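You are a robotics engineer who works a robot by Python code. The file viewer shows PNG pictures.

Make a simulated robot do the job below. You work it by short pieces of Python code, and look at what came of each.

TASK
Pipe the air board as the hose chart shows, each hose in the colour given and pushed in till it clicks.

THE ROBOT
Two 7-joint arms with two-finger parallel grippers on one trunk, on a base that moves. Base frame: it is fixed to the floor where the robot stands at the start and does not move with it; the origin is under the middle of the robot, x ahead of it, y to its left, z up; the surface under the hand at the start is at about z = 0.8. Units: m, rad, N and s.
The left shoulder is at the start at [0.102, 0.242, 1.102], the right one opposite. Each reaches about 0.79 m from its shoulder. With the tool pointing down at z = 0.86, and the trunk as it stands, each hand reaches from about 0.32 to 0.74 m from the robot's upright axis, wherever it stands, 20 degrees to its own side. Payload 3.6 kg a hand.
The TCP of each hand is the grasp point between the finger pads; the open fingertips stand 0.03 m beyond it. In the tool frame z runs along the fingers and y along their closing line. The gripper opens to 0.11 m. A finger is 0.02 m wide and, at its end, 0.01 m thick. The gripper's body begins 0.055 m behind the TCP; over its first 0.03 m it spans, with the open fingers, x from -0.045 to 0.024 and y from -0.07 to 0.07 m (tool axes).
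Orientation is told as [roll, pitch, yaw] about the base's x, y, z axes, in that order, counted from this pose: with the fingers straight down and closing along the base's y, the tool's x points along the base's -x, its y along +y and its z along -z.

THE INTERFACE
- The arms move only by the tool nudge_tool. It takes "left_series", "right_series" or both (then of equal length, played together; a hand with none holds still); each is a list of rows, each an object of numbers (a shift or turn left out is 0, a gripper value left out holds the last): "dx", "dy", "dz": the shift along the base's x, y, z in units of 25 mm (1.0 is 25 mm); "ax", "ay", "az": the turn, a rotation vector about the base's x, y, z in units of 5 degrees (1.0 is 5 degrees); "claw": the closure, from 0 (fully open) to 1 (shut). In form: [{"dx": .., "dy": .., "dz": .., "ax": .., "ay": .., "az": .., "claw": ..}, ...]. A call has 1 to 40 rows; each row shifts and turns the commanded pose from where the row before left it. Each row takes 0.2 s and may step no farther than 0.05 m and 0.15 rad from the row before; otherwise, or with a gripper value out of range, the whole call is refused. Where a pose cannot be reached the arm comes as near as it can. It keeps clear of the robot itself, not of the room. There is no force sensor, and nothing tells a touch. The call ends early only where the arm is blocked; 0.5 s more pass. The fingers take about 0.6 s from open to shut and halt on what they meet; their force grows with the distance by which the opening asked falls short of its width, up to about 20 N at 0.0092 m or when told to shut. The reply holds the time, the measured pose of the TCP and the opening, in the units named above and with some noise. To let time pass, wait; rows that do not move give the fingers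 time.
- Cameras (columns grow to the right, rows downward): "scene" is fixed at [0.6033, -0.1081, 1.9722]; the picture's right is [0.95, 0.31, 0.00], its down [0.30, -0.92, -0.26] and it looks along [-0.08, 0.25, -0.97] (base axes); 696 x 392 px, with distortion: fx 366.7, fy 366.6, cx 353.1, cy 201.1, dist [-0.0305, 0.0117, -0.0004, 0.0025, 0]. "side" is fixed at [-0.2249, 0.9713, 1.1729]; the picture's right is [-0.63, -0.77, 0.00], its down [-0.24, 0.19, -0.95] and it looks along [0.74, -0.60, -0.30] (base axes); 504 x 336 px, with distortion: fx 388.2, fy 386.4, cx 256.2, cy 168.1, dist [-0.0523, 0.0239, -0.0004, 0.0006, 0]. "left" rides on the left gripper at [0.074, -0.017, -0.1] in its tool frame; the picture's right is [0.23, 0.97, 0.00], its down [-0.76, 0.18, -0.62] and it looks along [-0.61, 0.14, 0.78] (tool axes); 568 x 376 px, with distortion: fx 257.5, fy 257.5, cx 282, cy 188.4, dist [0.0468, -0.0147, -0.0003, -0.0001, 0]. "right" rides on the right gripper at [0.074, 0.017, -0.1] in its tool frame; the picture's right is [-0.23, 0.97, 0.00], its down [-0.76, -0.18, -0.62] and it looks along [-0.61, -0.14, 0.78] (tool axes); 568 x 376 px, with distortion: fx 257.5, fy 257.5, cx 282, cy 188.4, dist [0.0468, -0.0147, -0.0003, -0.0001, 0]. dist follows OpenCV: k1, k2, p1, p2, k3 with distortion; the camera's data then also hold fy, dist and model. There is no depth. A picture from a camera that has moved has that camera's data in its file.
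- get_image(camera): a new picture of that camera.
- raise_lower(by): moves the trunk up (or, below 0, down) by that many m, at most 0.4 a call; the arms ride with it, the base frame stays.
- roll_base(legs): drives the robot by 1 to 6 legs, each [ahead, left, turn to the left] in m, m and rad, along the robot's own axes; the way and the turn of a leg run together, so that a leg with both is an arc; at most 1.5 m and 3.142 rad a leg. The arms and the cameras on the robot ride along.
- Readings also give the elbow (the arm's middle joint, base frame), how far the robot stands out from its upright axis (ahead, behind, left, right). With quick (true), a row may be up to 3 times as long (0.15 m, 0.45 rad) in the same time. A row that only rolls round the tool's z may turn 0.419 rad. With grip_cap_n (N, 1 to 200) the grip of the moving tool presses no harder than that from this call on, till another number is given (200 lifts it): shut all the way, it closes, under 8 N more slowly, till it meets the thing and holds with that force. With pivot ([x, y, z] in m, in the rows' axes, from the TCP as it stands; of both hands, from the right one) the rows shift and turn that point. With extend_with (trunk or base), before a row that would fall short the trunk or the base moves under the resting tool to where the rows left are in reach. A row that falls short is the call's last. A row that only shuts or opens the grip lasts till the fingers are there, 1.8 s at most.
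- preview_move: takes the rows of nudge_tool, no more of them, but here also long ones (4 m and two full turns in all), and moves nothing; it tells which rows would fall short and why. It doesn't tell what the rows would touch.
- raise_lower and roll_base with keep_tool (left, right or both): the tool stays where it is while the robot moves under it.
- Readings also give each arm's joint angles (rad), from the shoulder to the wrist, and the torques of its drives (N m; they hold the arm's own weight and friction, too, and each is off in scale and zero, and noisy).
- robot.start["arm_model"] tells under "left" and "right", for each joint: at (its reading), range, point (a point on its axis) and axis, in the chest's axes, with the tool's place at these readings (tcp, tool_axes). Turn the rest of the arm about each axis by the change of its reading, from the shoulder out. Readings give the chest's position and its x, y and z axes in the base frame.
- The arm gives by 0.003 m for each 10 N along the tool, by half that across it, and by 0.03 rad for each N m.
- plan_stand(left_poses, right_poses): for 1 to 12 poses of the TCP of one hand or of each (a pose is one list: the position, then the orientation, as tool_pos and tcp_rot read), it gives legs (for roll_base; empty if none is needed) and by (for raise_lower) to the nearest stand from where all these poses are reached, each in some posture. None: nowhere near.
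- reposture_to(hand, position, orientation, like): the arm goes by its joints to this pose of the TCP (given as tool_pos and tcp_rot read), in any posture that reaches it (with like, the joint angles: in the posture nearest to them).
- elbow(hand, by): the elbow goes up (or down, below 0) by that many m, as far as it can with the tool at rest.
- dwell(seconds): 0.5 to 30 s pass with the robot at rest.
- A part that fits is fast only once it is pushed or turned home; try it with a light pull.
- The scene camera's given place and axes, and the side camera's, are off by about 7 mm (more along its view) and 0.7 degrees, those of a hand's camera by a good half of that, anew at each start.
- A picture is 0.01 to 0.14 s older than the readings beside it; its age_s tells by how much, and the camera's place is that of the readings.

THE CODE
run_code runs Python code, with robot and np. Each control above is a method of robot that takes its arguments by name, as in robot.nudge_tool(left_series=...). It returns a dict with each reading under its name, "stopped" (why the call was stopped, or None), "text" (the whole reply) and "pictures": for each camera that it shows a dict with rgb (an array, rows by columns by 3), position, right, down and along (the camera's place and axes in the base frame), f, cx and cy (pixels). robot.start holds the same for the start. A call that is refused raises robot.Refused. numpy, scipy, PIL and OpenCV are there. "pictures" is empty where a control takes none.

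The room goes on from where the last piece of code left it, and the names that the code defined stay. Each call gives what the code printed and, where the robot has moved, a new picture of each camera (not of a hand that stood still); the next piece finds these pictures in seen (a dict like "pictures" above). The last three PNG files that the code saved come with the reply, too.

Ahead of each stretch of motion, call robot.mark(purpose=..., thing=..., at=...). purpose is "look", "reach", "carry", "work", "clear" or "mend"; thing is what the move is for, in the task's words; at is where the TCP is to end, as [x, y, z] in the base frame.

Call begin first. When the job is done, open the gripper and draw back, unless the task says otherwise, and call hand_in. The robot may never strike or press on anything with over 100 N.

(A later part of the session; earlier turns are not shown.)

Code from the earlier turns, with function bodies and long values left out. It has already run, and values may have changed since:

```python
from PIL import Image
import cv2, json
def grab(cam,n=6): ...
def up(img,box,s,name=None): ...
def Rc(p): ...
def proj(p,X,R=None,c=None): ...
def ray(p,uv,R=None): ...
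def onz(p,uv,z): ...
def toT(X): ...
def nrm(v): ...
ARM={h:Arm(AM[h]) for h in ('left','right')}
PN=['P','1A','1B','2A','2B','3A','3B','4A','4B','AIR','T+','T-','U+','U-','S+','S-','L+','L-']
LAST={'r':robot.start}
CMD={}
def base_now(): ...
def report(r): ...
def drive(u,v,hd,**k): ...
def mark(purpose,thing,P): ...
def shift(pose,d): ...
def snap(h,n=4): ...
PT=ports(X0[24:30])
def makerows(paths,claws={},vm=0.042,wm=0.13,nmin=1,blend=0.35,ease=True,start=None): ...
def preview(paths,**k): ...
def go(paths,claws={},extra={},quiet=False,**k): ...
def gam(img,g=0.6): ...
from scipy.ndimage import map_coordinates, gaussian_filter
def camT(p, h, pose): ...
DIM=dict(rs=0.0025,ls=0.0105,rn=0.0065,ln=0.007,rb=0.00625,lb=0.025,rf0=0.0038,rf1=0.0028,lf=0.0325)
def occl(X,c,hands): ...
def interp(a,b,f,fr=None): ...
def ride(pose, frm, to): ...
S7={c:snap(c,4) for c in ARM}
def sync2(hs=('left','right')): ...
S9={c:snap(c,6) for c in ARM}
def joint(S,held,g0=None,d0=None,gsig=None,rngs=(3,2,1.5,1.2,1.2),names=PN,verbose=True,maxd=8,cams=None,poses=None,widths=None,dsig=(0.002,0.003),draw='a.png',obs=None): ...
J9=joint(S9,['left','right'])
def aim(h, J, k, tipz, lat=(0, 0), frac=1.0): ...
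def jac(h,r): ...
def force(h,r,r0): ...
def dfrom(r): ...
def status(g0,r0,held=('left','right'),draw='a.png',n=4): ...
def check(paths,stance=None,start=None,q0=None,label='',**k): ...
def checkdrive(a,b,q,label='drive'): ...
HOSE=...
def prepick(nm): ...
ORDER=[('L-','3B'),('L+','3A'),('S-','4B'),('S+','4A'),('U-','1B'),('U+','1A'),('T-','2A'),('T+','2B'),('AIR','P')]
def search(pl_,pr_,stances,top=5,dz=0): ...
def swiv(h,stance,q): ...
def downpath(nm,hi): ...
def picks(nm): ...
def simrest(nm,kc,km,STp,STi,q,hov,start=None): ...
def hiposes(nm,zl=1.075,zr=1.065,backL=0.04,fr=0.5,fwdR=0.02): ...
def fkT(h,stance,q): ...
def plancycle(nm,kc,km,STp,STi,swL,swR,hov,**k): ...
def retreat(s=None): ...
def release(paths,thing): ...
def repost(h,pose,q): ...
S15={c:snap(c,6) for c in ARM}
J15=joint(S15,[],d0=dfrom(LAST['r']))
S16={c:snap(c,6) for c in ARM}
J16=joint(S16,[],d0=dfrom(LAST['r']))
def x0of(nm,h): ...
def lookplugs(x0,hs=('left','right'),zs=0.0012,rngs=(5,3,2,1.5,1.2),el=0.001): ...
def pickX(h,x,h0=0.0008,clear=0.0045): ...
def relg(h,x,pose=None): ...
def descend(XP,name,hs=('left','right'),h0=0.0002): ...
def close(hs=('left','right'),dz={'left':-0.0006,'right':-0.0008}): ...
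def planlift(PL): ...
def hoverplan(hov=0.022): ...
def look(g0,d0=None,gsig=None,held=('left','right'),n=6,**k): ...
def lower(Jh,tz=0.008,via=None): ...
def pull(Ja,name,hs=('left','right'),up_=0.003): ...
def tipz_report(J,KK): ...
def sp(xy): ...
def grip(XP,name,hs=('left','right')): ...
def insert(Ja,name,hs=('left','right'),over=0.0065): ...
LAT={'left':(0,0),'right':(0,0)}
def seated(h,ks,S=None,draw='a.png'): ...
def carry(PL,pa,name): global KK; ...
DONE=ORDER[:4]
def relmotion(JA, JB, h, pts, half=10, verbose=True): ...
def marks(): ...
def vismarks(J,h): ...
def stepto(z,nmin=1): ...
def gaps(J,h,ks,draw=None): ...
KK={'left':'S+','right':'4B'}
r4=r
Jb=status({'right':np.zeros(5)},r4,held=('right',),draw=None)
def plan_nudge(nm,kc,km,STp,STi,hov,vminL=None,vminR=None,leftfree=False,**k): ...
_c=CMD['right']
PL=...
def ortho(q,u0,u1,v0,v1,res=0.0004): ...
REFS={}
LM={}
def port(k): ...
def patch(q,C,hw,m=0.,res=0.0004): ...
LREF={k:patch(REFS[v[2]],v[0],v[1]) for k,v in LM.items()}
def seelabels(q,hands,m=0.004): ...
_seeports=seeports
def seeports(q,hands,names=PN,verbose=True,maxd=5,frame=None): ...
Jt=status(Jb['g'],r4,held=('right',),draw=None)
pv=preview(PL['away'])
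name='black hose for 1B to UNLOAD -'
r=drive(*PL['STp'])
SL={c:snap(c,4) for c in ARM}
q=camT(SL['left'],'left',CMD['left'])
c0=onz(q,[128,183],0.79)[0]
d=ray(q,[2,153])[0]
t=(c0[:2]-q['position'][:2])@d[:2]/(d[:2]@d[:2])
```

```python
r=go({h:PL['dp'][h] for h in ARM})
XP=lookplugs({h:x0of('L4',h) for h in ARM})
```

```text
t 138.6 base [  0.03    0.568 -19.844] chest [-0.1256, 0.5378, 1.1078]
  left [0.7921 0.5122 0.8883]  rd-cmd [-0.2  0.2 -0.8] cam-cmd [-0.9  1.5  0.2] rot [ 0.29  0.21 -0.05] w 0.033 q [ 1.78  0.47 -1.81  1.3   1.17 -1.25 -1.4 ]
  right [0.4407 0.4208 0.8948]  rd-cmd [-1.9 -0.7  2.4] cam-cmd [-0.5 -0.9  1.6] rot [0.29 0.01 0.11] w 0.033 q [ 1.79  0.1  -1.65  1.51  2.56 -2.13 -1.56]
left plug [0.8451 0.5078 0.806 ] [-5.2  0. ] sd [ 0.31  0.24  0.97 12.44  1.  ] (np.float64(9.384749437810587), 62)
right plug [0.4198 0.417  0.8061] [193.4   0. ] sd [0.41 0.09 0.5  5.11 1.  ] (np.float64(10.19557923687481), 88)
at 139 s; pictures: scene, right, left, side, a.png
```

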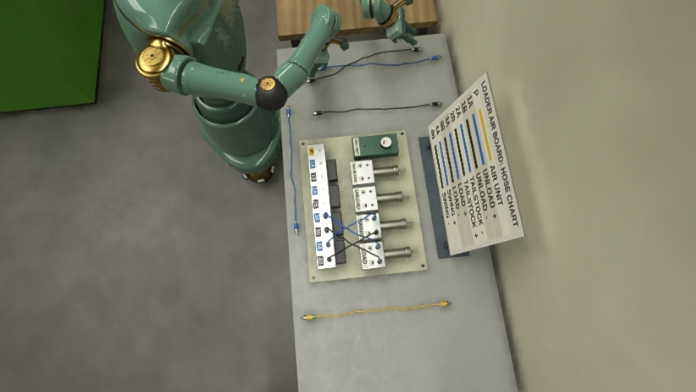

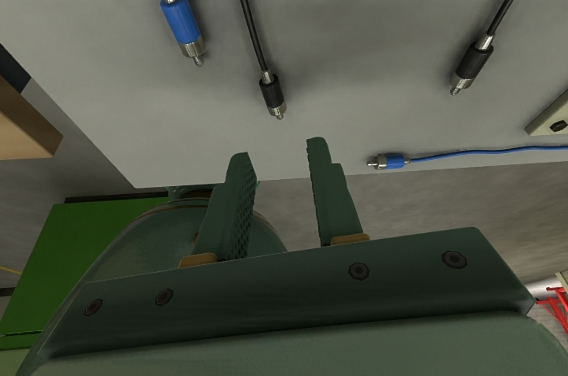

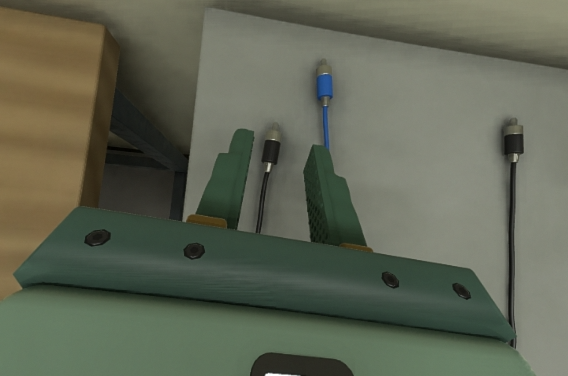

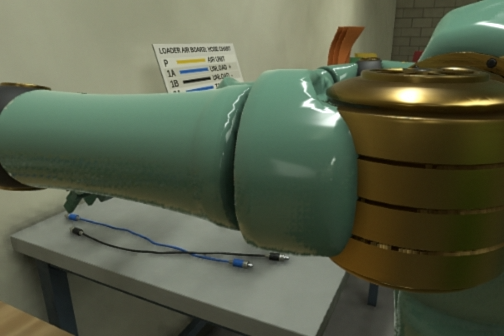

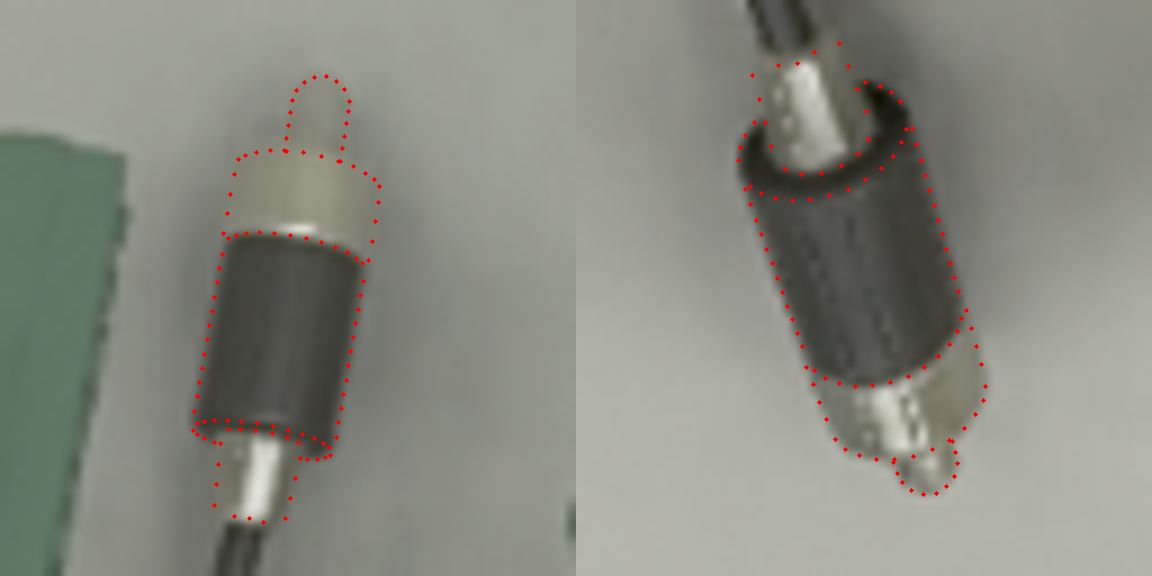

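```python
XP2,ok=grip(XP,name)
PL['STi']=(PL['STi'][0],PL['STi'][1],base_now()[2])
if ok: pa=planlift(PL); print({h:pa[h][-1][0] for h in ARM})
```

```text
t 140.5 base [  0.03    0.568 -19.844] chest [-0.1255, 0.5377, 1.1078]
  left [0.8119 0.5101 0.8288]  rd-cmd [-0.6 -0.6  1. ] cam-cmd [-0.3  1.5  2. ] rot [ 0.22  0.12 -0.26] w 0.033 q [ 1.66  0.39 -1.82  1.09  1.07 -1.08 -1.48]
  right [0.4425 0.4232 0.8318]  rd-cmd [-0.8  0.6  0.5] cam-cmd [-0.7  0.6  1.1] rot [ 0.18 -0.04  0.19] w 0.033 q [ 1.64  0.08 -1.66  1.45  2.38 -2.08 -1.63]
left plug [0.844  0.5092 0.8076] [-4.7  0. ] sd [0.24 0.25 0.84 9.87 1.  ] (np.float64(9.436971745162342), 72)
  in-hand a,n,y [-0.72  2.44 -1.15] [ 0.  -0.5]
right plug [0.4192 0.4162 0.8053] [192.8   0. ] sd [0.5  0.12 0.36 5.48 0.99] (np.float64(8.183928739672414), 63)
  in-hand a,n,y [1.25 0.04 0.77] [ 0.  -0.5]
t 141.3 base [  0.03    0.568 -19.844] chest [-0.1257, 0.5376, 1.1078]
  left [0.8123 0.5097 0.8276]  rd-cmd [-0.1 -1.   0.4] cam-cmd [ 0.2 -0.5  0.3] rot [0.1  0.11 0.25] w 0.0129 q [ 1.66  0.38 -1.82  1.08  1.07 -1.08 -1.47]
  right [0.442  0.4231 0.8316]  rd-cmd [-1.3  0.5  1.1] cam-cmd [-1.3  0.5  1.7] rot [0.19 0.01 0.18] w 0.0132 q [ 1.64  0.08 -1.66  1.45  2.38 -2.08 -1.63]
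lift 19 rows; arms,chart,archL,archR,torso,mL,mR [0.069 0.231 0.494 0.272 0.054 0.596 0.406] at [ 1 18 18 13 18 18  1] end [0.072 0.231 0.494 0.277 0.054 0.596 0.441]
drive [0.072 0.118 0.042 0.11  0.054 0.596 0.441]
ins 4 rows; arms,chart,archL,archR,torso,mL,mR [0.072 0.121 0.034 0.089 0.057 0.618 0.455] at [3 3 2 2 0 0 0] end [0.072 0.121 0.036 0.09  0.073 0.696 0.49 ]
ins sw [81, -100] [ 1.55  0.38 -1.39  0.99  2.17 -1.06 -0.54] [ 1.53  0.09 -1.91  1.92  0.52 -1.81 -0.78]
19 rows every row is in reach
{'left': array([0.7053, 0.3942, 0.9957]), 'right': array([0.529 , 0.4832, 0.9871])}
at 141 s; pictures: scene, right, left, side, a.png
```

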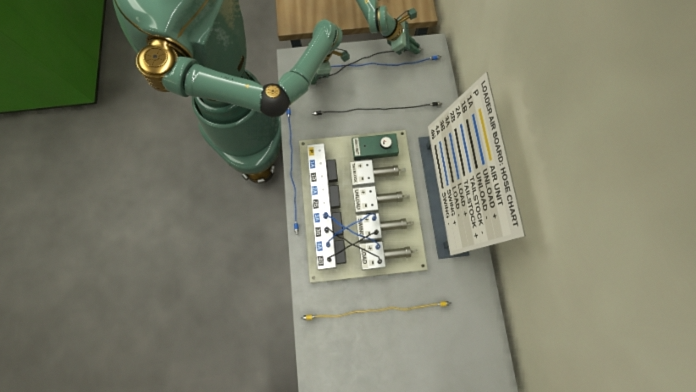

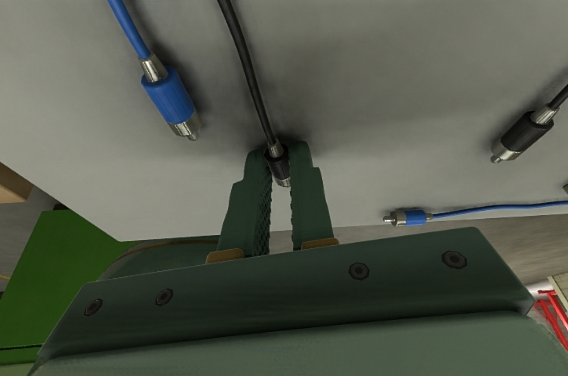

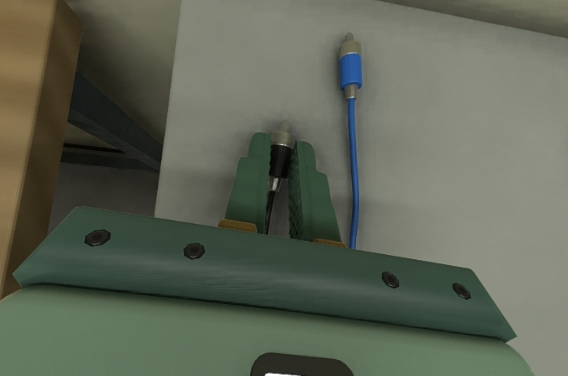

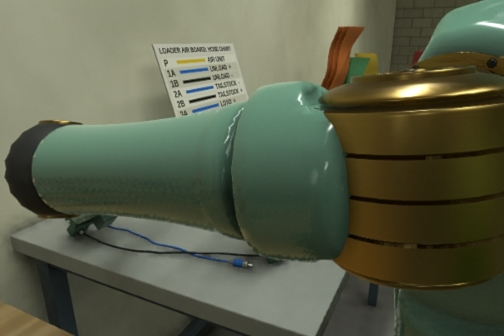

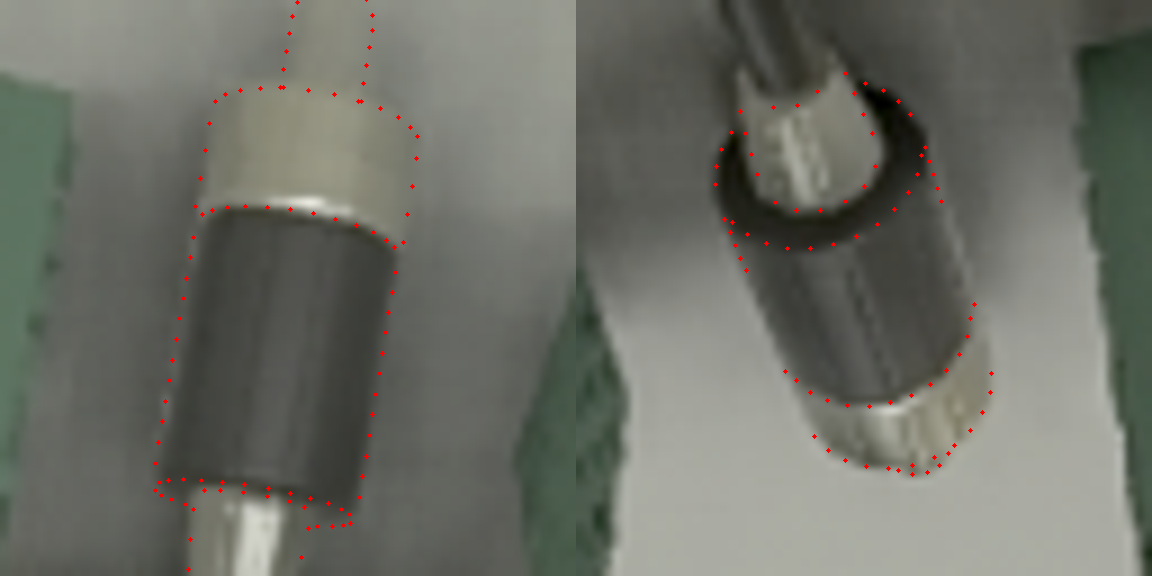

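```python
Jh=carry(PL,pa,name)
```

```text
t 145.5 base [  0.03    0.568 -19.844] chest [-0.1246, 0.5385, 1.1069]
  left [0.7058 0.3958 0.9958]  rd-cmd [0.5 1.6 0.1] cam-cmd [1.3 0.6 1.2] rot [-0.06  0.04  0.1 ] w 0.0129 q [ 1.76  0.41 -1.39  1.06  2.26 -1.24 -0.33]
  right [0.5274 0.4837 0.9903]  rd-cmd [-1.5  0.5  3.2] cam-cmd [-0.   2.3  0. ] rot [-0.18 -0.1   0.27] w 0.0132 q [ 1.7   0.11 -1.66  2.08  0.85 -1.96 -0.88]
t 148.3 base [ -0.081   0.132 -20.99 ] chest [-0.0463, 0.0903, 1.1075]
  left [ 0.5905 -0.0523  0.996 ]  rd-cmd [-0.1  0.3 -1.1] cam-cmd [-0.1 -0.2 -0.1] rot [ 0.03  0.01 -0.01] w 0.0129 q [ 1.76  0.41 -1.38  1.06  2.26 -1.24 -0.33]
  right [0.4119 0.0385 0.9883]  rd-cmd [-1.2  1.6  2.2] cam-cmd [-1.   1.2 -0.5] rot [-0.04  0.17 -0.07] w 0.0132 q [ 1.7   0.11 -1.66  2.08  0.85 -1.96 -0.88]
 4 rows; arms,chart,archL,archR,torso,mL,mR [0.072 0.129 0.034 0.09  0.054 0.626 0.441] at [3 3 1 3 0 0 0] end [0.072 0.129 0.034 0.09  0.073 0.696 0.498]
4 rows every row is in reach
left tip [ 0.5905 -0.0729  0.9535] sd [1.67 0.69 0.99] axis [ 0.015  0.054 -0.998] | g a,n,y [ 0.1  -0.42 -0.1 ] pitch,yaw [3.2 0.8] sd [0.24 0.69 0.13] [1.2 0.4]
right tip [0.4375 0.0384 0.9517] sd [0.51 0.34 0.76] axis [-0.053 -0.013 -0.998] | g a,n,y [ 1.77 -0.54 -0.04] pitch,yaw [3.1 0.5] sd [0.75 0.57 0.16] [1.  0.5]
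  left d [-0.2  1.2 -0.9  0.1  0.1 -0. ] ports [] rms 
  right d [ 0.3  0.6 -0.1 -0.5 -0.3  1.5] ports ['2A', '2B', 'AIR', 'T-', 'U+', 'U-', 'l3B', 'lU+', 'lU-', 'lS+', 'lS-', 'lL+', 'nU+', 'nU-', 'nS-', 'nA1'] rms 0.06
  edges {('left', 'left'): 46, ('right', 'left'): 16, ('right', 'right'): 33} cost 13.4
left tip - port [ -4.69  -0.54 110.06] gap 119.81 gap if centred 120.0
right tip - port [ -7.23  -1.05 108.31] gap 118.06 gap if centred 108.4
at 149 s; pictures: scene, right, left, side, a.png
```

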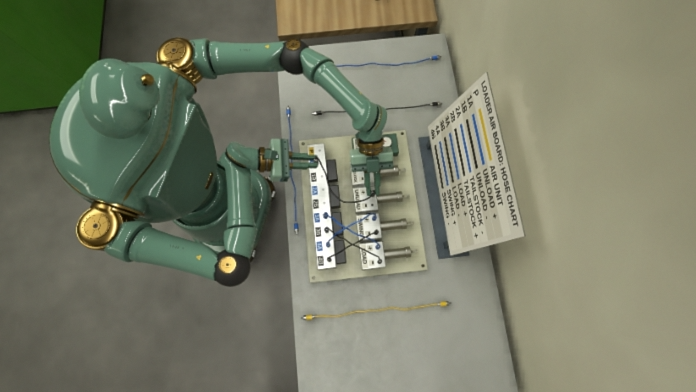

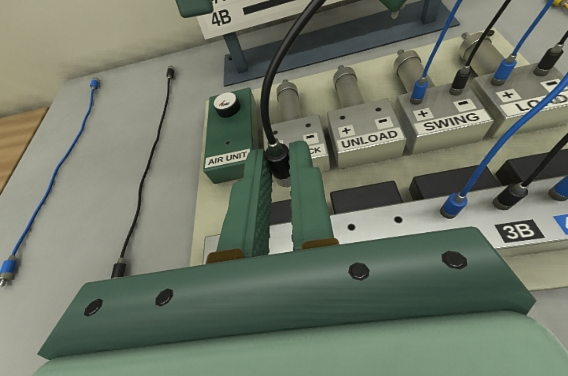

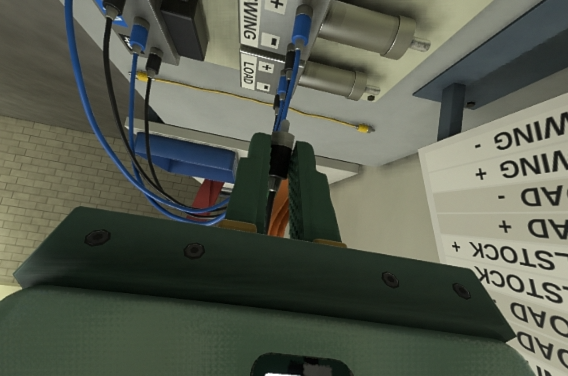

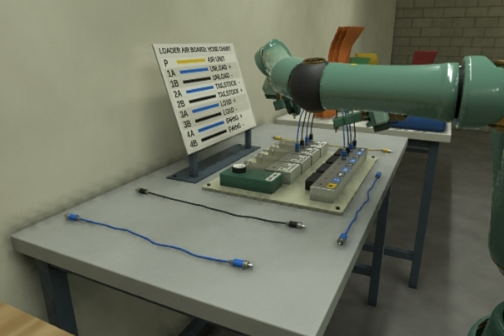

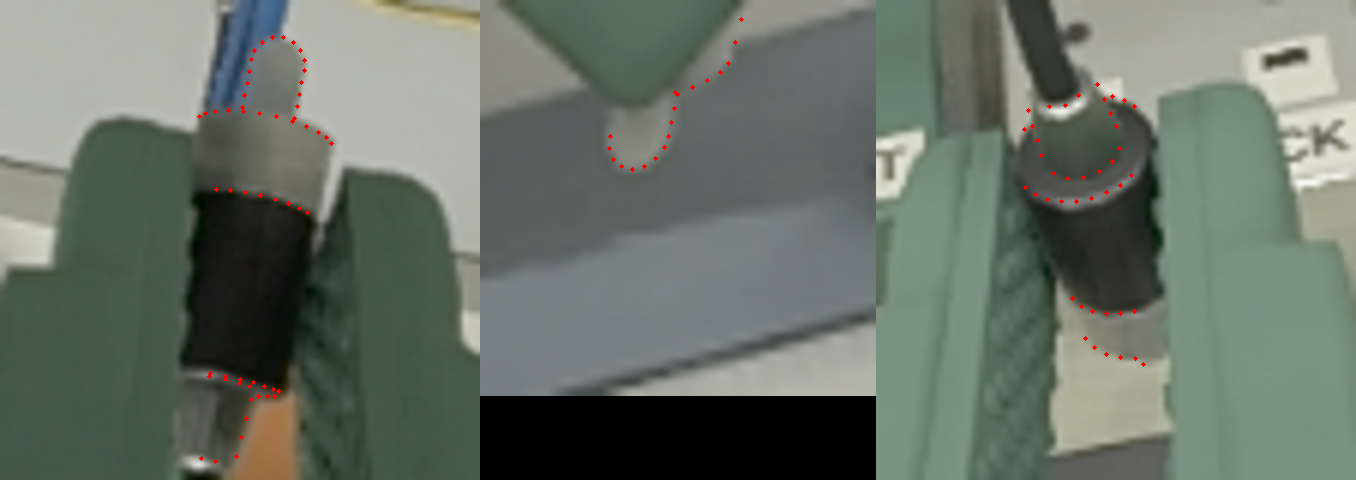

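```python
def softrows(rows):
    # spread the last row over three, for a gentle stop
    last=rows[-1]; prev=rows[-2]; ks=['dx','dy','dz','ax','ay','az']; tot={k:last[k]+prev[k] for k in ks}
    return rows[:-2]+[{k:round(tot[k]*f,5) for k in ks} for f in (0.48,0.3,0.16,0.06)]
def lower(Jh,tz=0.008):
    pa={h:[aim(h,Jh,KK[h],tz+0.03),aim(h,Jh,KK[h],tz)] for h in ARM}
    rows,poses=makerows(pa,vm=0.035); r=robot.nudge_tool(**{h+'_series':softrows(rows[h]) for h in rows})
    for h in rows: CMD[h]=poses[h][-1]
    report(r); J=look(Jh['g'],d0={h:0.5*(Jh['d'][h]+dfrom(r)[h]) for h in ARM}); J['r']=r; return J
Ja=lower(Jh)
```

```text
t 150.2 base [ -0.081   0.132 -20.99 ] chest [-0.0462, 0.0902, 1.1075]
  left [ 0.5944 -0.0508  0.8938]  rd-cmd [-1.5 -1.3  0.6] cam-cmd [-0.2  0.9  1.4] rot [-0.02  0.1  -0.05] w 0.0129 q [ 1.54  0.4  -1.32  1.    2.18 -1.1  -0.55]
  right [0.4188 0.0403 0.8859]  rd-cmd [1.4 1.4 0.6] cam-cmd [ 0.8  0.2 -0.1] rot [-0.24 -0.17 -0.07] w 0.0132 q [ 1.55  0.08 -1.9   1.93  0.5  -1.83 -0.77]
left tip [ 0.5955 -0.0716  0.8522] sd [0.21 0.24 0.18] axis [ 0.002 -0.024 -1.   ] | g a,n,y [-0.04 -0.28 -0.14] pitch,yaw [1.8 0.9] sd [0.22 0.61 0.14] [0.9 0.4]
right tip [0.4456 0.0402 0.8507] sd [0.5  0.29 0.68] axis [-0.01  -0.006 -1.   ] | g a,n,y [ 2.31 -0.96 -0.04] pitch,yaw [3.9 0.6] sd [0.71 0.55 0.16] [0.9 0.5]
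  left d [ 0.1  2.4 -0.3  0.1  0.8  0.4] ports ['U+', 'U-'] rms 0.02
  right d [ 0.9  1.6 -0.5 -3.8 -3.7 -1.6] ports ['P', '2A', '2B', 'AIR', 'T+', 'T-', 'U+', 'U-', 'lP', 'l2A', 'l2B', 'lT-', 'lU+', 'lU-', 'lS+', 'lS-', 'nT-', 'nU+', 'nU-', 'nS-', 'nA1', 'nA2'] rms 0.06
  edges {('left', 'left'): 43, ('right', 'left'): 21, ('right', 'right'): 33} cost 11.8
left tip - port [0.33 0.76 8.8 ] gap 18.56 gap if centred 18.29
right tip - port [0.84 0.74 7.23] gap 16.99 gap if centred 18.36
at 150 s; pictures: scene, right, left, side, a.png
```

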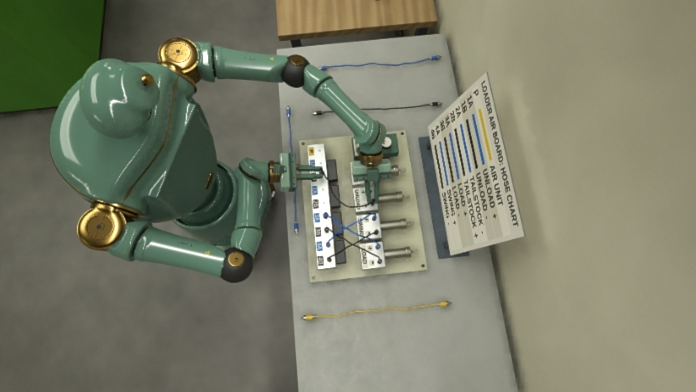

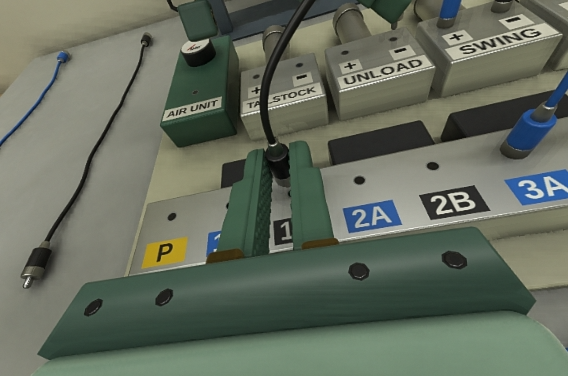

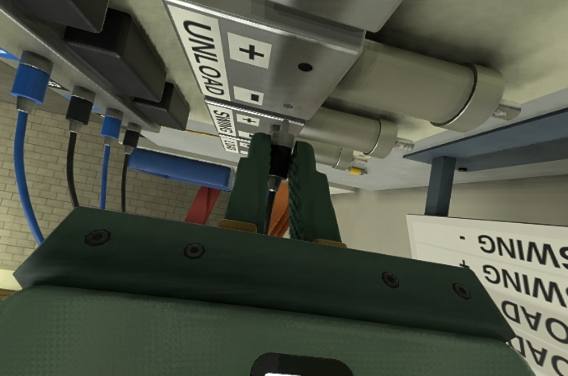

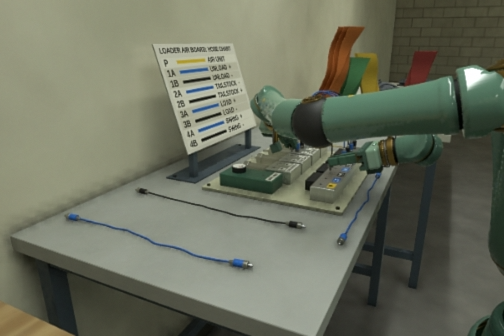

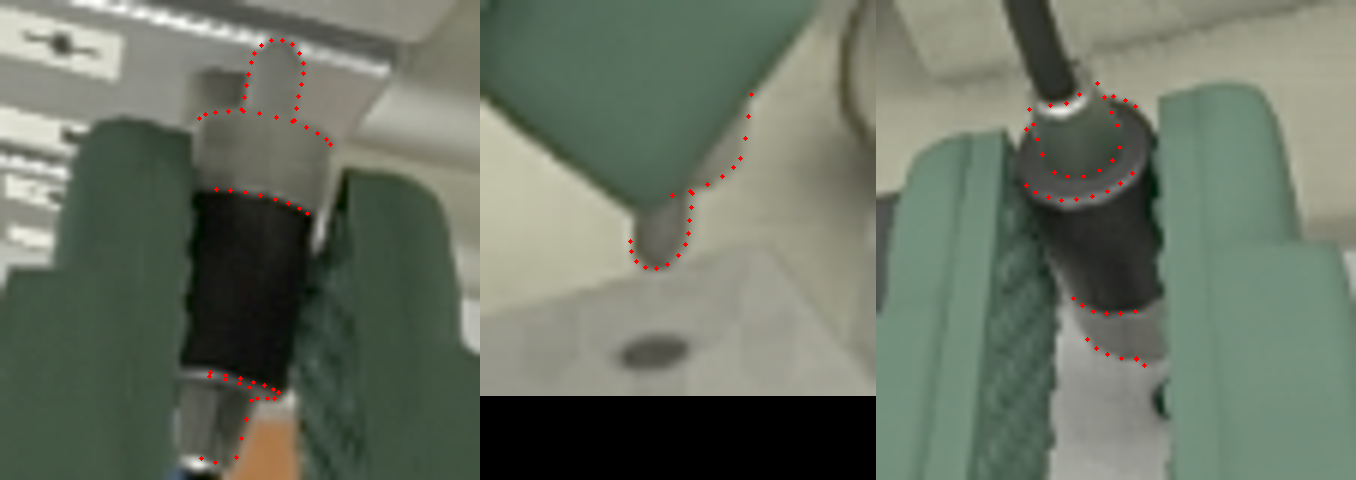

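```python
def insert(Ja,name,hs=('left','right'),over=0.0082):
    mark('work',name,aim(hs[-1],Ja,KK[hs[-1]],-DIM['ls'])[0]); r0=Ja['r']; d0=dfrom(r0)
    r=go({h:[aim(h,Ja,KK[h],0.003,LAT[h]),aim(h,Ja,KK[h],-0.004,LAT[h])] for h in hs},vm=0.003,blend=0.15,quiet=True)
    d=dfrom(r); ok=True
    for h in hs:
        dz=(d[h][2]-0.5*(Ja['d'][h][2]+d0[h][2]))*1000; f=force(h,r,r0); print(h,'entry: lag mm',round(dz,1),'force',f.round(1)); ok&=(dz+f[2]/2.1<5.5)
    if not ok: print('NOT FREE'); return status(Ja['g'],r0,held=hs),False
    r=go({h:[aim(h,Ja,KK[h],-DIM['ls']-over,LAT[h])] for h in hs},vm=0.003)
    return status(Ja['g'],r0,held=hs),True
def gapc(J,h):
    s=J['pw'][h][0]-port(KK[h]); v=nrm(J['pw'][h][0]-J['Q'][h]['position']); t=-(s[:2]@v[:2])/(v[:2]@v[:2]); return (s[2]+t*v[2] if h=='right' else s[2])*1000
def seat(Ja,name):
    Jp,ok=insert(Ja,name)
    if not ok or max(gapc(Jp,h) for h in ARM)>0.8: print('CHECK'); return Jp,None
    slip={h:min(0,Jp['g'][h][0]-Ja['g'][h][0]) for h in ARM}
    t={h:[aim(h,Ja,KK[h],-DIM['ls']+0.0015+max(slip[h],-0.001),LAT[h])] for h in ARM}; mark('work',name,t['right'][0][0]); go(t,nmin=2)
    Jq=status(Jp['g'],Ja['r'],draw='b.png'); relmotion(Jp,Jq,'right',vismarks(Jp,'right'))
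    return Jp,Jq
LAT={'left':(0,0),'right':(-0.0001,-0.0001)}
Jp,Jq=seat(Ja,name)
```

```text
left entry: lag mm 1.3 force [-1.2  3.6  3.8]
right entry: lag mm 1.1 force [1.9 2.2 3.9]
t 153.2 base [ -0.081   0.132 -20.99 ] chest [-0.0494, 0.0894, 1.1067]
  left [ 0.5949 -0.0515  0.8753]  rd-cmd [-0.8 -0.2  8.3] cam-cmd [-1.2  1.2  8.9] rot [-0.65 -0.25  0.15] w 0.0129 q [ 1.53  0.38 -1.35  0.96  2.2  -1.07 -0.6 ]
  right [0.4167 0.039  0.8688]  rd-cmd [0.5 1.1 9. ] cam-cmd [-0.2  0.9  7.1] rot [-0.42 -1.43 -0.15] w 0.0132 q [ 1.51  0.08 -1.94  1.9   0.41 -1.82 -0.74]
left tip [ 0.5957 -0.0743  0.8332] sd [0.5  1.95 0.81] axis [ 0.004 -0.022 -1.   ] | g a,n,y [-0.15 -0.29  0.21] pitch,yaw [1.2 0.9] sd [0.18 0.46 0.2 ] [1.3 0.5]
right tip [0.4442 0.0392 0.8339] sd [0.5  0.31 0.6 ] axis [ 0.018 -0.002 -1.   ] | g a,n,y [ 2.23 -0.97 -0.04] pitch,yaw [4.1 0.5] sd [0.63 0.44 0.19] [0.8 0.5]
  left d [  0.1   1.3   7.1 -11.4  -4.6   2.7] ports ['U+'] rms 0.0
  right d [ -0.1   1.6   7.3  -8.4 -25.3  -3.6] ports ['P', '2A', '2B', 'AIR', 'T+', 'T-', 'U+', 'lP', 'l2A', 'l2B', 'lT+', 'lT-', 'lU+', 'lU-', 'lS+', 'nT-', 'nU+', 'nU-', 'nS-', 'nA1', 'nA2'] rms 0.07
  edges {('left', 'left'): 19, ('right', 'right'): 24} cost 9.8
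left tip - port [  0.55  -1.9  -10.21] gap -0.44 gap if centred 0.06
right tip - port [-0.54 -0.26 -9.54] gap 0.22 gap if centred -0.67
left force on hand [ 0.4  3.  15.4]
right force on hand [ 0.6 -3.1 16.3]
t 153.9 base [ -0.081   0.132 -20.99 ] chest [-0.0451, 0.0898, 1.1067]
  left [ 0.5951 -0.0519  0.8756]  rd-cmd [-0.5 -0.6 -1. ] cam-cmd [-1.4  0.8  0.2] rot [ 0.11  0.01 -0.15] w 0.0129 q [ 1.54  0.38 -1.36  0.96  2.2  -1.08 -0.57]
  right [0.417  0.0386 0.8694]  rd-cmd [ 0.9  0.7 -0. ] cam-cmd [ 1.1 -0.2 -1. ] rot [-0.38  0.19 -0.16] w 0.0132 q [ 1.52  0.08 -1.92  1.91  0.44 -1.82 -0.75]
left tip [ 0.5953 -0.0725  0.8341] sd [0.4  0.84 0.24] axis [-0.001 -0.014 -1.   ] | g a,n,y [-0.19 -0.3   0.28] pitch,yaw [0.9 0.9] sd [0.18 0.45 0.2 ] [1.2 0.5]
right tip [0.4442 0.0393 0.8338] sd [0.48 0.31 0.61] axis [-0.006  0.001 -1.   ] | g a,n,y [ 2.26 -0.98 -0.09] pitch,yaw [3.9 0.5] sd [0.63 0.44 0.19] [0.8 0.5]
  left d [ 0.   2.6 -1.4  2.3  1.5 -4.2] ports ['T-', 'U+'] rms 0.02
  right d [ 0.7  1.5 -1.6 -5.6  2.9 -2.4] ports ['P', '2A', '2B', 'AIR', 'T+', 'T-', 'U+', 'lP', 'l2A', 'l2B', 'lT+', 'lT-', 'lU+', 'lU-', 'lS+', 'nT-', 'nU+', 'nU-', 'nA1', 'nA2'] rms 0.06
  edges {('left', 'left'): 20, ('right', 'right'): 25} cost 9.2
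left tip - port [ 0.17 -0.14 -9.35] gap 0.41 gap if centred 0.42
right tip - port [-0.59 -0.18 -9.58] gap 0.19 gap if centred -0.51
left force on hand [-2.6  3.9  1.3]
right force on hand [ 4.3  1.  -4.3]
right 14 patches rms 0.08 rot mrad [ 3.2 27.5  1.1] collar moved mm [ 0.11 -0.03 -0.01]
at 154 s; pictures: scene, right, left, side, a.png, b.png
```

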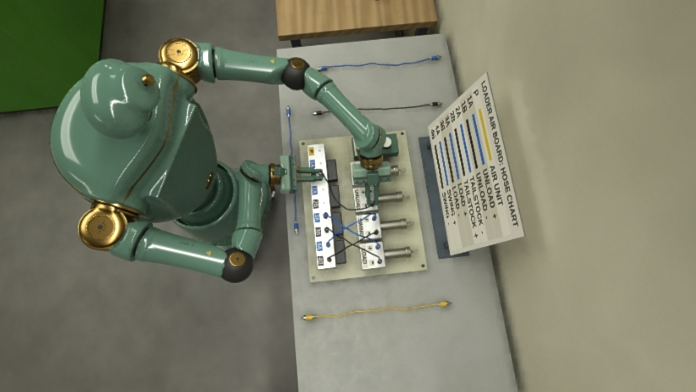

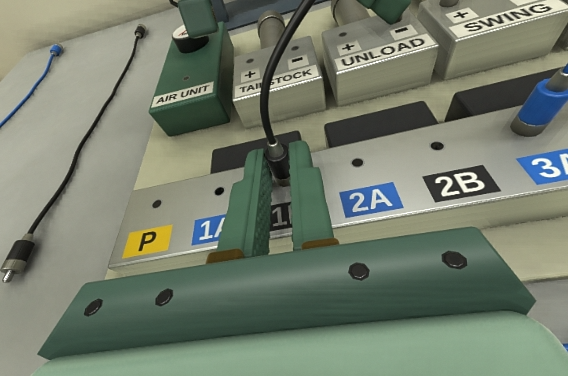

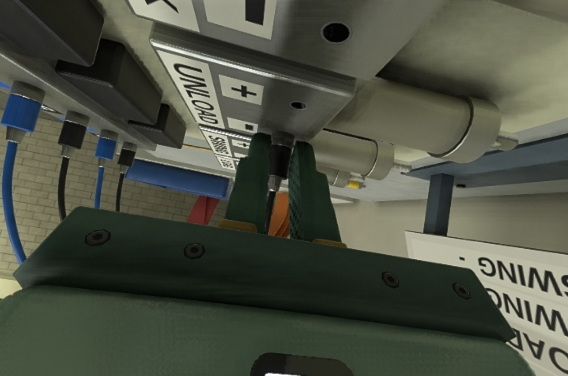

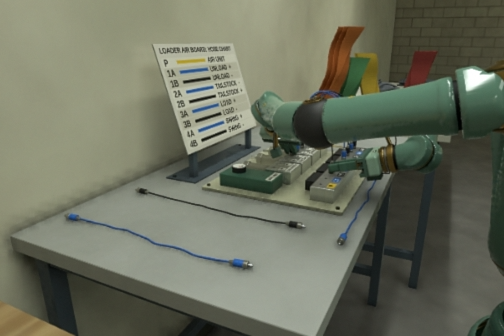

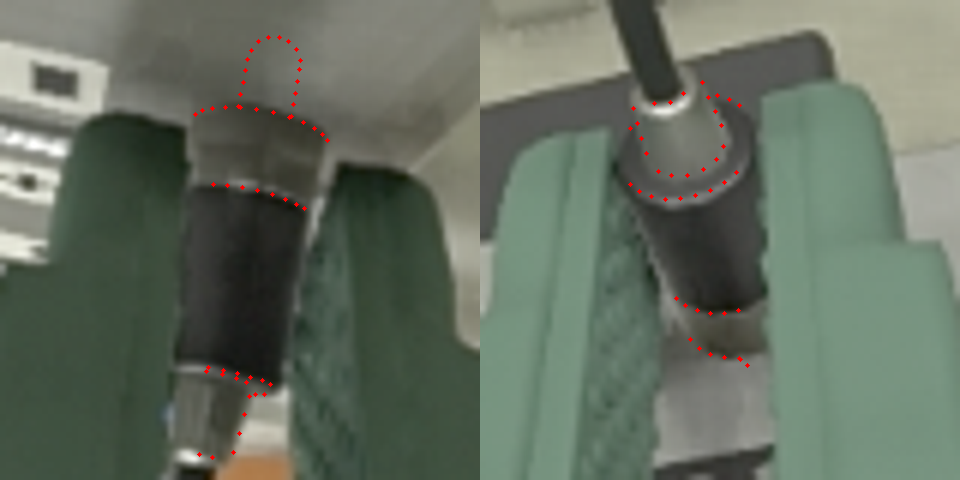

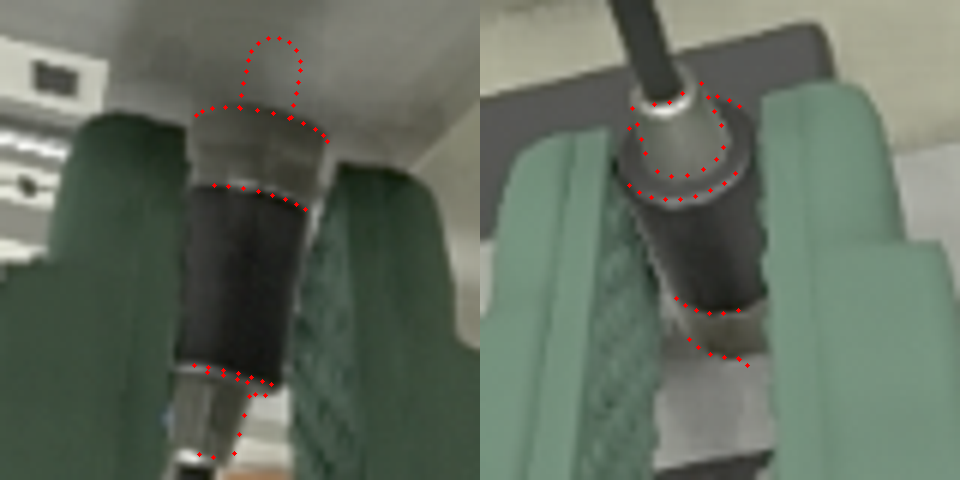

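```python
DONE=ORDER[:5]
import inspect
print(HOSE); print(base_now()); print(CMD)
```

```text
up (img, box, s, name=None)
grab (cam, n=6)
least_squares (fun, x0, jac='2-point', bounds=(-inf, inf), method='trf', ftol=1e-08, xtol=1e-08, gtol=1e-08, x_scale=None, loss='linear', f_scale=1.0, diff_step=None, tr_solver=None, tr_options=None, jac_sparsity=None, max_nfev=None, verbose=0, args=(), kwargs=None, callback=None, workers=None)
Rc (p)
proj (p, X, R=None, c=None)
ray (p, uv, R=None)
onz (p, uv, z)
blob (p, uv, r=4, sign=1)
fromcrop (xy, off, s)
tri (obs)
toT (X)
toB (X)
nrm (v)
rv (a, t)
orth (R)
rpy2R (r)
R2rpy (R)
Rz (a)
chest (stance)
pickR (az, al)
insR (az, al)
toolR (a, n, al)
feas (h, stance, g, R, n=36)
show (h, stance, g, R)
toolpose (r, h)
overlay (p, lines, box, s, name=None, R=None, c=None)
circ (c, r, z)
graspPose (h, sh, a, n, h0=0.001, clear=0.004)
dirv (az)
pickPose (h, c, az, **k)
insPose (h, p, az, hov=0)
feas2 (h, stance, pose, n=36)
show2 (h, stance, pose, brs=(1, -1))
portlocal (k, dv=0.0675, du=0.15)
corr (p, d)
ports (b)
res0 (x)
fix (p, c)
tool_from_cam (p, h)
segd (p1, q1, p2, q2)
caps (h, stance, q)
clear2 (A, B)
bestq (h, stance, pose, n=24)
evalst (stance, pl_, pr_)
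base_now ()
TB (pose)
BT (pose)
campose (h)
sync (hs=('left', 'right'))
report (r)
drive (u, v, hd, **k)
mark (purpose, thing, P)
shift (pose, d)
snap (h, n=4)
findports (p, names, r=None)
BA (x=None, sp=0.0003, sr=0.0005, verbose=True)
seglen (a, b, vm=0.042, wm=0.13)
dense (wps, blend=0.35, m=40)
makerows (paths, claws={}, vm=0.042, wm=0.13, nmin=1, blend=0.35, ease=True, start=None)
preview (paths, **k)
go (paths, claws={}, extra={}, quiet=False, **k)
chart_clear (C)
track (h, stance, pose, q, W=array([1., 1., 1., 1., 1., 1., 1.]))
check (paths, stance=None, start=None, q0=None, label='', **k)
gam (img, g=0.6)
map_coordinates (input, coordinates, output=None, order=3, mode='constant', cval=0.0, prefilter=True)
gaussian_filter (input, sigma, order=0, output=None, mode='reflect', cval=0.0, truncate=4.0, *, radius=None, axes=None)
camT (p, h, pose)
fixT (p)
prof (a, D)
plugpts (c, sh, a, D)
occl (X, c, hands)
selfvis (X, c, sh, a, D)
edgeimg (q)
findedges (q, uv, nv, rng)
measure (q, sh, a, D, rng, hands=(), skip=())
azel (az, el)
fitplug (views, x0, sig, param=None, rngs=(4, 3, 2, 1.5, 1.2, 1.2), D=None, skip=())
drawplug (q, sh, a, hands=(), s=10, half=32, D=None)
save (ims, name)
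init2 (q, tipuv, feruv, z=None)
fitdims (items, keys, D=None)
ctr (x)
addplug (V, nm, x0, hands=())
locate (h, p, x0, w, sig=(0.01, 0.01, 1e-05, 0.2, 0.001), rngs=(3, 2, 1.5, 1.2), pose=None)
pickFrom (h, x, h0=0.0008, clear=0.004)
flow (p0, p1, box)
port (k)
insP (h, k, hov=0.0, az=None)
torso_clear (stance, C)
interp (a, b, f, fr=None)
ride (pose, frm, to)
liftpath (h, c, first=0.05, dx=0.008)
sync2 (hs=('left', 'right'))
ring (q, C, hands=(), r0=None, rngs=(2, 1.2, 1.0), shift0=(0, 0))
seeports (q, hands, names=['P', '1A', '1B', '2A', '2B', '3A', '3B', '4A', '4B', 'AIR', 'T+', 'T-', 'U+', 'U-', 'S+', 'S-', 'L+', 'L-'], verbose=True, maxd=5, frame=None)
handsnow ()
addview (h, p, pose, obs)
nomframe (h)
inhand (h, g)
dpose (pose, d)
plugworld (h, pose, g)
joint (S, held, g0=None, d0=None, gsig=None, rngs=(3, 2, 1.5, 1.2, 1.2), names=['P', '1A', '1B', '2A', '2B', '3A', '3B', '4A', '4B', 'AIR', 'T+', 'T-', 'U+', 'U-', 'S+', 'S-', 'L+', 'L-'], verbose=True, maxd=8, cams=None, poses=None, widths=None, dsig=(0.002, 0.003), draw='a.png', obs=None)
aim (h, J, k, tipz, lat=(0, 0), frac=1.0)
lowest (h, pose, w=0.013)
tipz_report (J, KK)
jac (h, r)
force (h, r, r0)
dfrom (r)
status (g0, r0, held=('left', 'right'), draw='a.png', n=4)
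archpts (a, b, top=0.16, n=25)
arch_clear (C)
marg (h, q)
clr (stance, q)
checkdrive (a, b, q, label='drive')
prepick (nm)
plan_to (nm, ST2, zc=1.09, backL=0.04)
base_clear (s)
search (pl_, pr_, stances, top=5, dz=0)
qsw (h, stance, pose, sw)
swiv (h, stance, q)
trackpath (h, stance, start, path, q)
hiposes (nm, zl=1.075, zr=1.065, backL=0.04, fr=0.5, fwdR=0.02)
downpath (nm, hi)
picks (nm)
liftpaths (start, c, first=0.05)
carryposes (kc, km, STp, STi, hov)
simrest (nm, kc, km, STp, STi, q, hov, start=None)
awaypaths (c, start=None)
fkT (h, stance, q)
checkjoint (h, stance, q, q1, label='')
retreat (s=None)
plancycle (nm, kc, km, STp, STi, swL, swR, hov, **k)
release (paths, thing)
repost (h, pose, q)
x0of (nm, h)
lookplugs (x0, hs=('left', 'right'), zs=0.0012, rngs=(5, 3, 2, 1.5, 1.2), el=0.001)
pickX (h, x, h0=0.0008, clear=0.0045)
relg (h, x, pose=None)
descend (XP, name, hs=('left', 'right'), h0=0.0002)
close (hs=('left', 'right'), dz={'left': -0.0006, 'right': -0.0008})
planlift (PL)
hoverplan (hov=0.022)
look (g0, d0=None, gsig=None, held=('left', 'right'), n=6, **k)
lower (Jh, tz=0.008)
insert (Ja, name, hs=('left', 'right'), over=0.0082)
pull (Ja, name, hs=('left', 'right'), up_=0.003)
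sp (xy)
grip (XP, name, hs=('left', 'right'))
seated (h, ks, S=None, draw='a.png')
carry (PL, pa, name)
relmotion (JA, JB, h, pts, half=10, verbose=True)
marks ()
vismarks (J, h)
stepto (z, nmin=1)
gaps (J, h, ks, draw=None)
ortho (q, u0, u1, v0, v1, res=0.0004)
patch (q, C, hw, m=0.0, res=0.0004)
seelabels (q, hands, m=0.004)
softrows (rows)
gapc (J, h)
seat (Ja, name)
{'R1': ((0.403, -0.347), 180, (0.815, -0.338), 0), 'R2': ((0.366, -0.3935), 180, (0.777, -0.398), 0), 'R3': ((0.474, -0.435), 180, (0.886, -0.442), 0), 'L1': ((np.float64(0.45367399223800636), np.float64(0.24181755050880643)), np.float64(181.93164341361197), (np.float64(0.853803453755945), np.float64(0.32371026285684623)), np.float64(9.561012225156212)), 'L2': ((0.454, 0.2859), 177, (np.float64(0.8589615211283054), np.float64(0.27706547442642177)), np.float64(4.786767862935584)), 'L3': ((np.float64(0.4815772786720618), np.float64(0.46623668266463153)), np.float64(187.36108257956084), (np.float64(0.890547026673807), np.float64(0.4663575225994294)), np.float64(5.652023501036832)), 'L4': ((np.float64(0.4356470985544707), np.float64(0.41999549155987254)), np.float64(192.47166913126543), (np.float64(0.8278958283536182), np.float64(0.5086555071754622)), np.float64(-5.324429518474421))}
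[ -0.0809   0.1325 -20.9904]
{'left': (array([ 0.5956, -0.0513,  0.8766]), array([[-0.0057,  0.9998, -0.0165],
       [ 0.6847, -0.0082, -0.7288],
       [-0.7288, -0.0155, -0.6845]])), 'right': (array([0.4161, 0.0379, 0.8694]), array([[ 0.2811, -0.0074,  0.9597],
       [-0.0164, -0.9999, -0.0029],
       [ 0.9595, -0.015 , -0.2812]]))}
at 154 s; pictures: none, as the robot has not moved
```

```python
ps=grab('scene',6); print(ps.keys()); 
from PIL import Image
Image.fromarray(np.clip(ps['rgb'],0,255).astype(np.uint8)).resize((1392,784),Image.LANCZOS).save('b.png')
pd_=grab('side',6)
Image.fromarray(np.clip(pd_['rgb'],0,255).astype(np.uint8)).resize((1260,840),Image.LANCZOS).save('c.png')
```

```text
dict_keys(['position', 'right', 'down', 'along', 'f', 'cx', 'cy', 'fy', 'dist', 'model', 'age_s', 'rgb', 'rgbf'])
at 154 s; pictures: b.png, c.png
```

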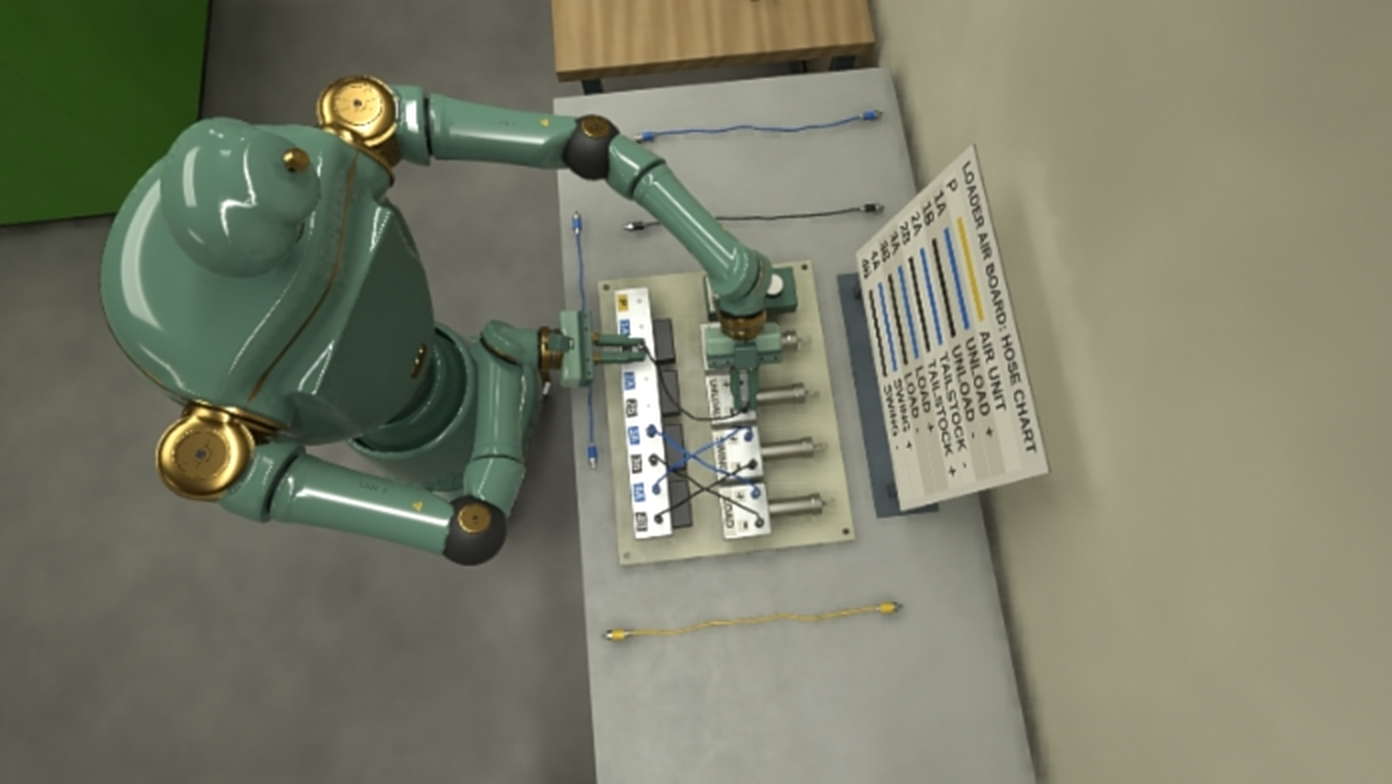

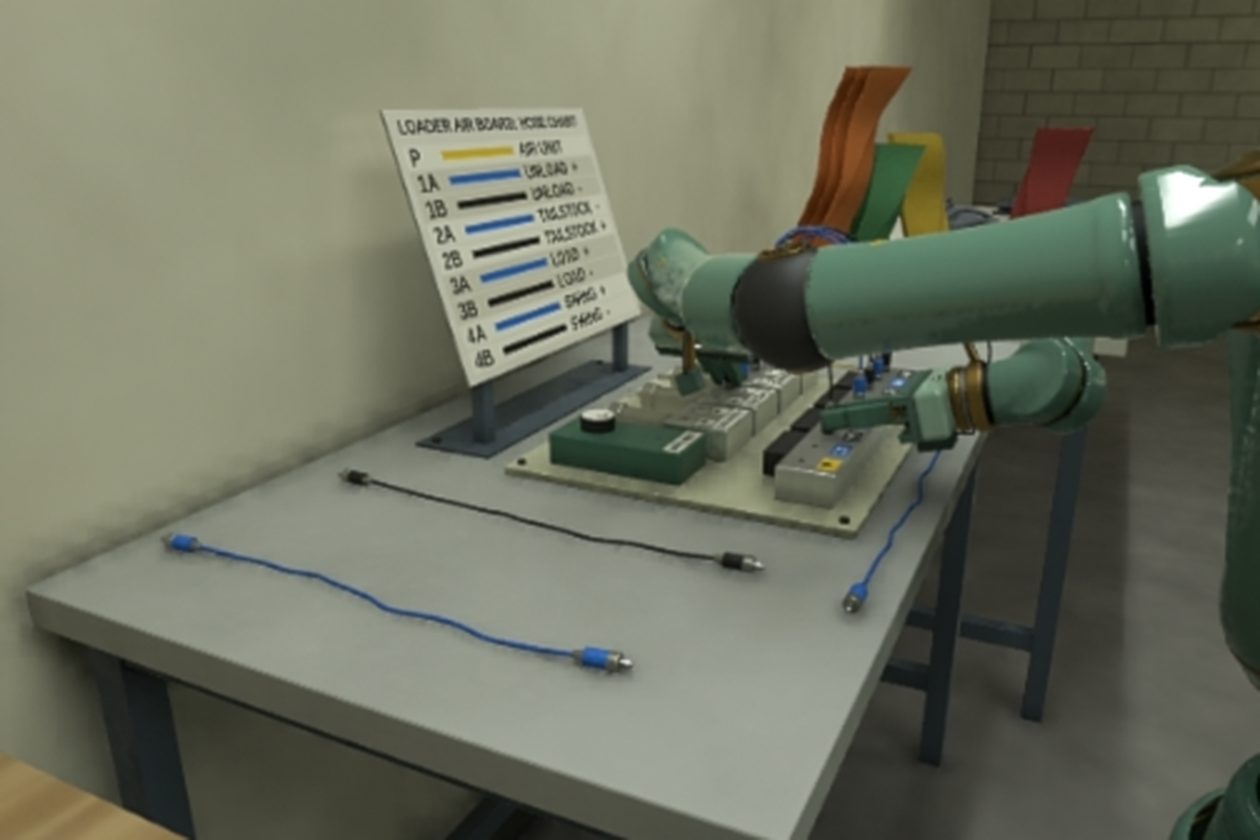

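```python
import time
HOSE['F']=((0.3463,-0.1087),-90,(0.3454,0.302),90)
HOSE['Fx']=((0.3454,0.302),90,(0.3463,-0.1087),-90)
t=time.time()
st=[(u,v,hd) for u in (-0.2,-0.1,0.0) for v in (-0.35,-0.2,-0.05,0.1) for hd in (-20,0,20,40)]
resF=search(picks('F')['left'],picks('F')['right'],st,top=10); print(time.time()-t)
```

```text
0.014 [ 0.  -0.2 20. ] L,R,arms [0.071 0.014 0.071] sw [ 100. -160.] [ 1.65  0.85 -1.86  2.01  1.7  -2.39  0.21] [ 2.37 -0.27 -2.38  1.87  2.56 -1.07 -2.59] elbows [0.15 0.34 1.06] [ 0.39 -0.21  1.24]
0.014 [ 0.   -0.05  0.  ] L,R,arms [0.023 0.014 0.071] sw [ 110. -160.] [ 1.83  0.85 -2.18  2.36  2.16 -2.53  1.03] [ 2.4  -0.25 -2.36  2.04  2.32 -1.03 -2.7 ] elbows [0.33 0.41 1.09] [ 0.36 -0.19  1.25]
0.014 [ 0.  -0.2 40. ] L,R,arms [0.093 0.014 0.071] sw [ 110. -140.] [ 1.74  0.28 -1.94  1.62  1.62 -2.12 -0.09] [ 2.26  0.24 -2.39  2.23  2.2  -1.18 -2.1 ] elbows [0.12 0.29 1.07] [ 0.49 -0.18  1.22]
0.014 [ 0.   -0.35 40.  ] L,R,arms [0.091 0.014 0.071] sw [ 110. -150.] [ 1.75  0.43 -1.96  1.32  1.36 -1.69 -0.64] [ 2.22 -0.12 -2.38  1.62  2.65 -1.29 -2.42] elbows [0.08 0.17 1.08] [ 0.42 -0.24  1.21]
0.014 [ 0.   -0.05 20.  ] L,R,arms [0.063 0.014 0.071] sw [ 120. -140.] [ 1.89  0.33 -2.15  2.04  2.09 -2.3   0.67] [ 2.26  0.24 -2.39  2.37  2.03 -1.23 -2.19] elbows [0.27 0.39 1.11] [ 0.47 -0.2   1.22]
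0.014 [-0.1 -0.2 20. ] L,R,arms [0.094 0.014 0.071] sw [ 100. -150.] [ 1.65  0.61 -1.79  1.59  1.62 -2.22 -0.08] [ 2.22 -0.09 -2.4   1.63  2.51 -1.31 -2.72] elbows [0.11 0.3  1.05] [ 0.34 -0.25  1.21]
0.014 [-0.1 -0.2 40. ] L,R,arms [0.06  0.014 0.071] sw [ 100. -130.] [ 1.61 -0.   -1.75  1.04  1.44 -2.02 -0.46] [ 2.2   0.51 -2.38  2.04  2.23 -1.42 -2.33] elbows [0.08 0.23 1.04] [ 0.43 -0.25  1.19]
0.014 [-0.1  -0.05 20.  ] L,R,arms [0.071 0.014 0.071] sw [ 120. -130.] [ 1.85  0.2  -2.09  1.61  2.   -2.19  0.31] [ 2.18  0.46 -2.34  2.1   2.11 -1.46 -2.49] elbows [0.19 0.35 1.1 ] [ 0.38 -0.26  1.19]
0.014 [-0.1  -0.05  0.  ] L,R,arms [0.07  0.014 0.071] sw [ 110. -140.] [ 1.83  0.76 -2.09  2.01  2.06 -2.39  0.64] [ 2.14 -0.03 -2.25  1.71  2.29 -1.45 -2.79] elbows [0.25 0.39 1.1 ] [ 0.3  -0.26  1.19]
0.014 [-0.2  -0.05 20.  ] L,R,arms [0.065 0.014 0.071] sw [ 100. -130.] [ 1.61  0.03 -1.75  1.01  1.72 -2.29 -0.08] [ 2.15  0.47 -2.36  1.75  2.2  -1.5  -2.83] elbows [0.11 0.3  1.04] [ 0.28 -0.26  1.18]
6.622973203659058
at 154 s; pictures: none, as the robot has not moved
```

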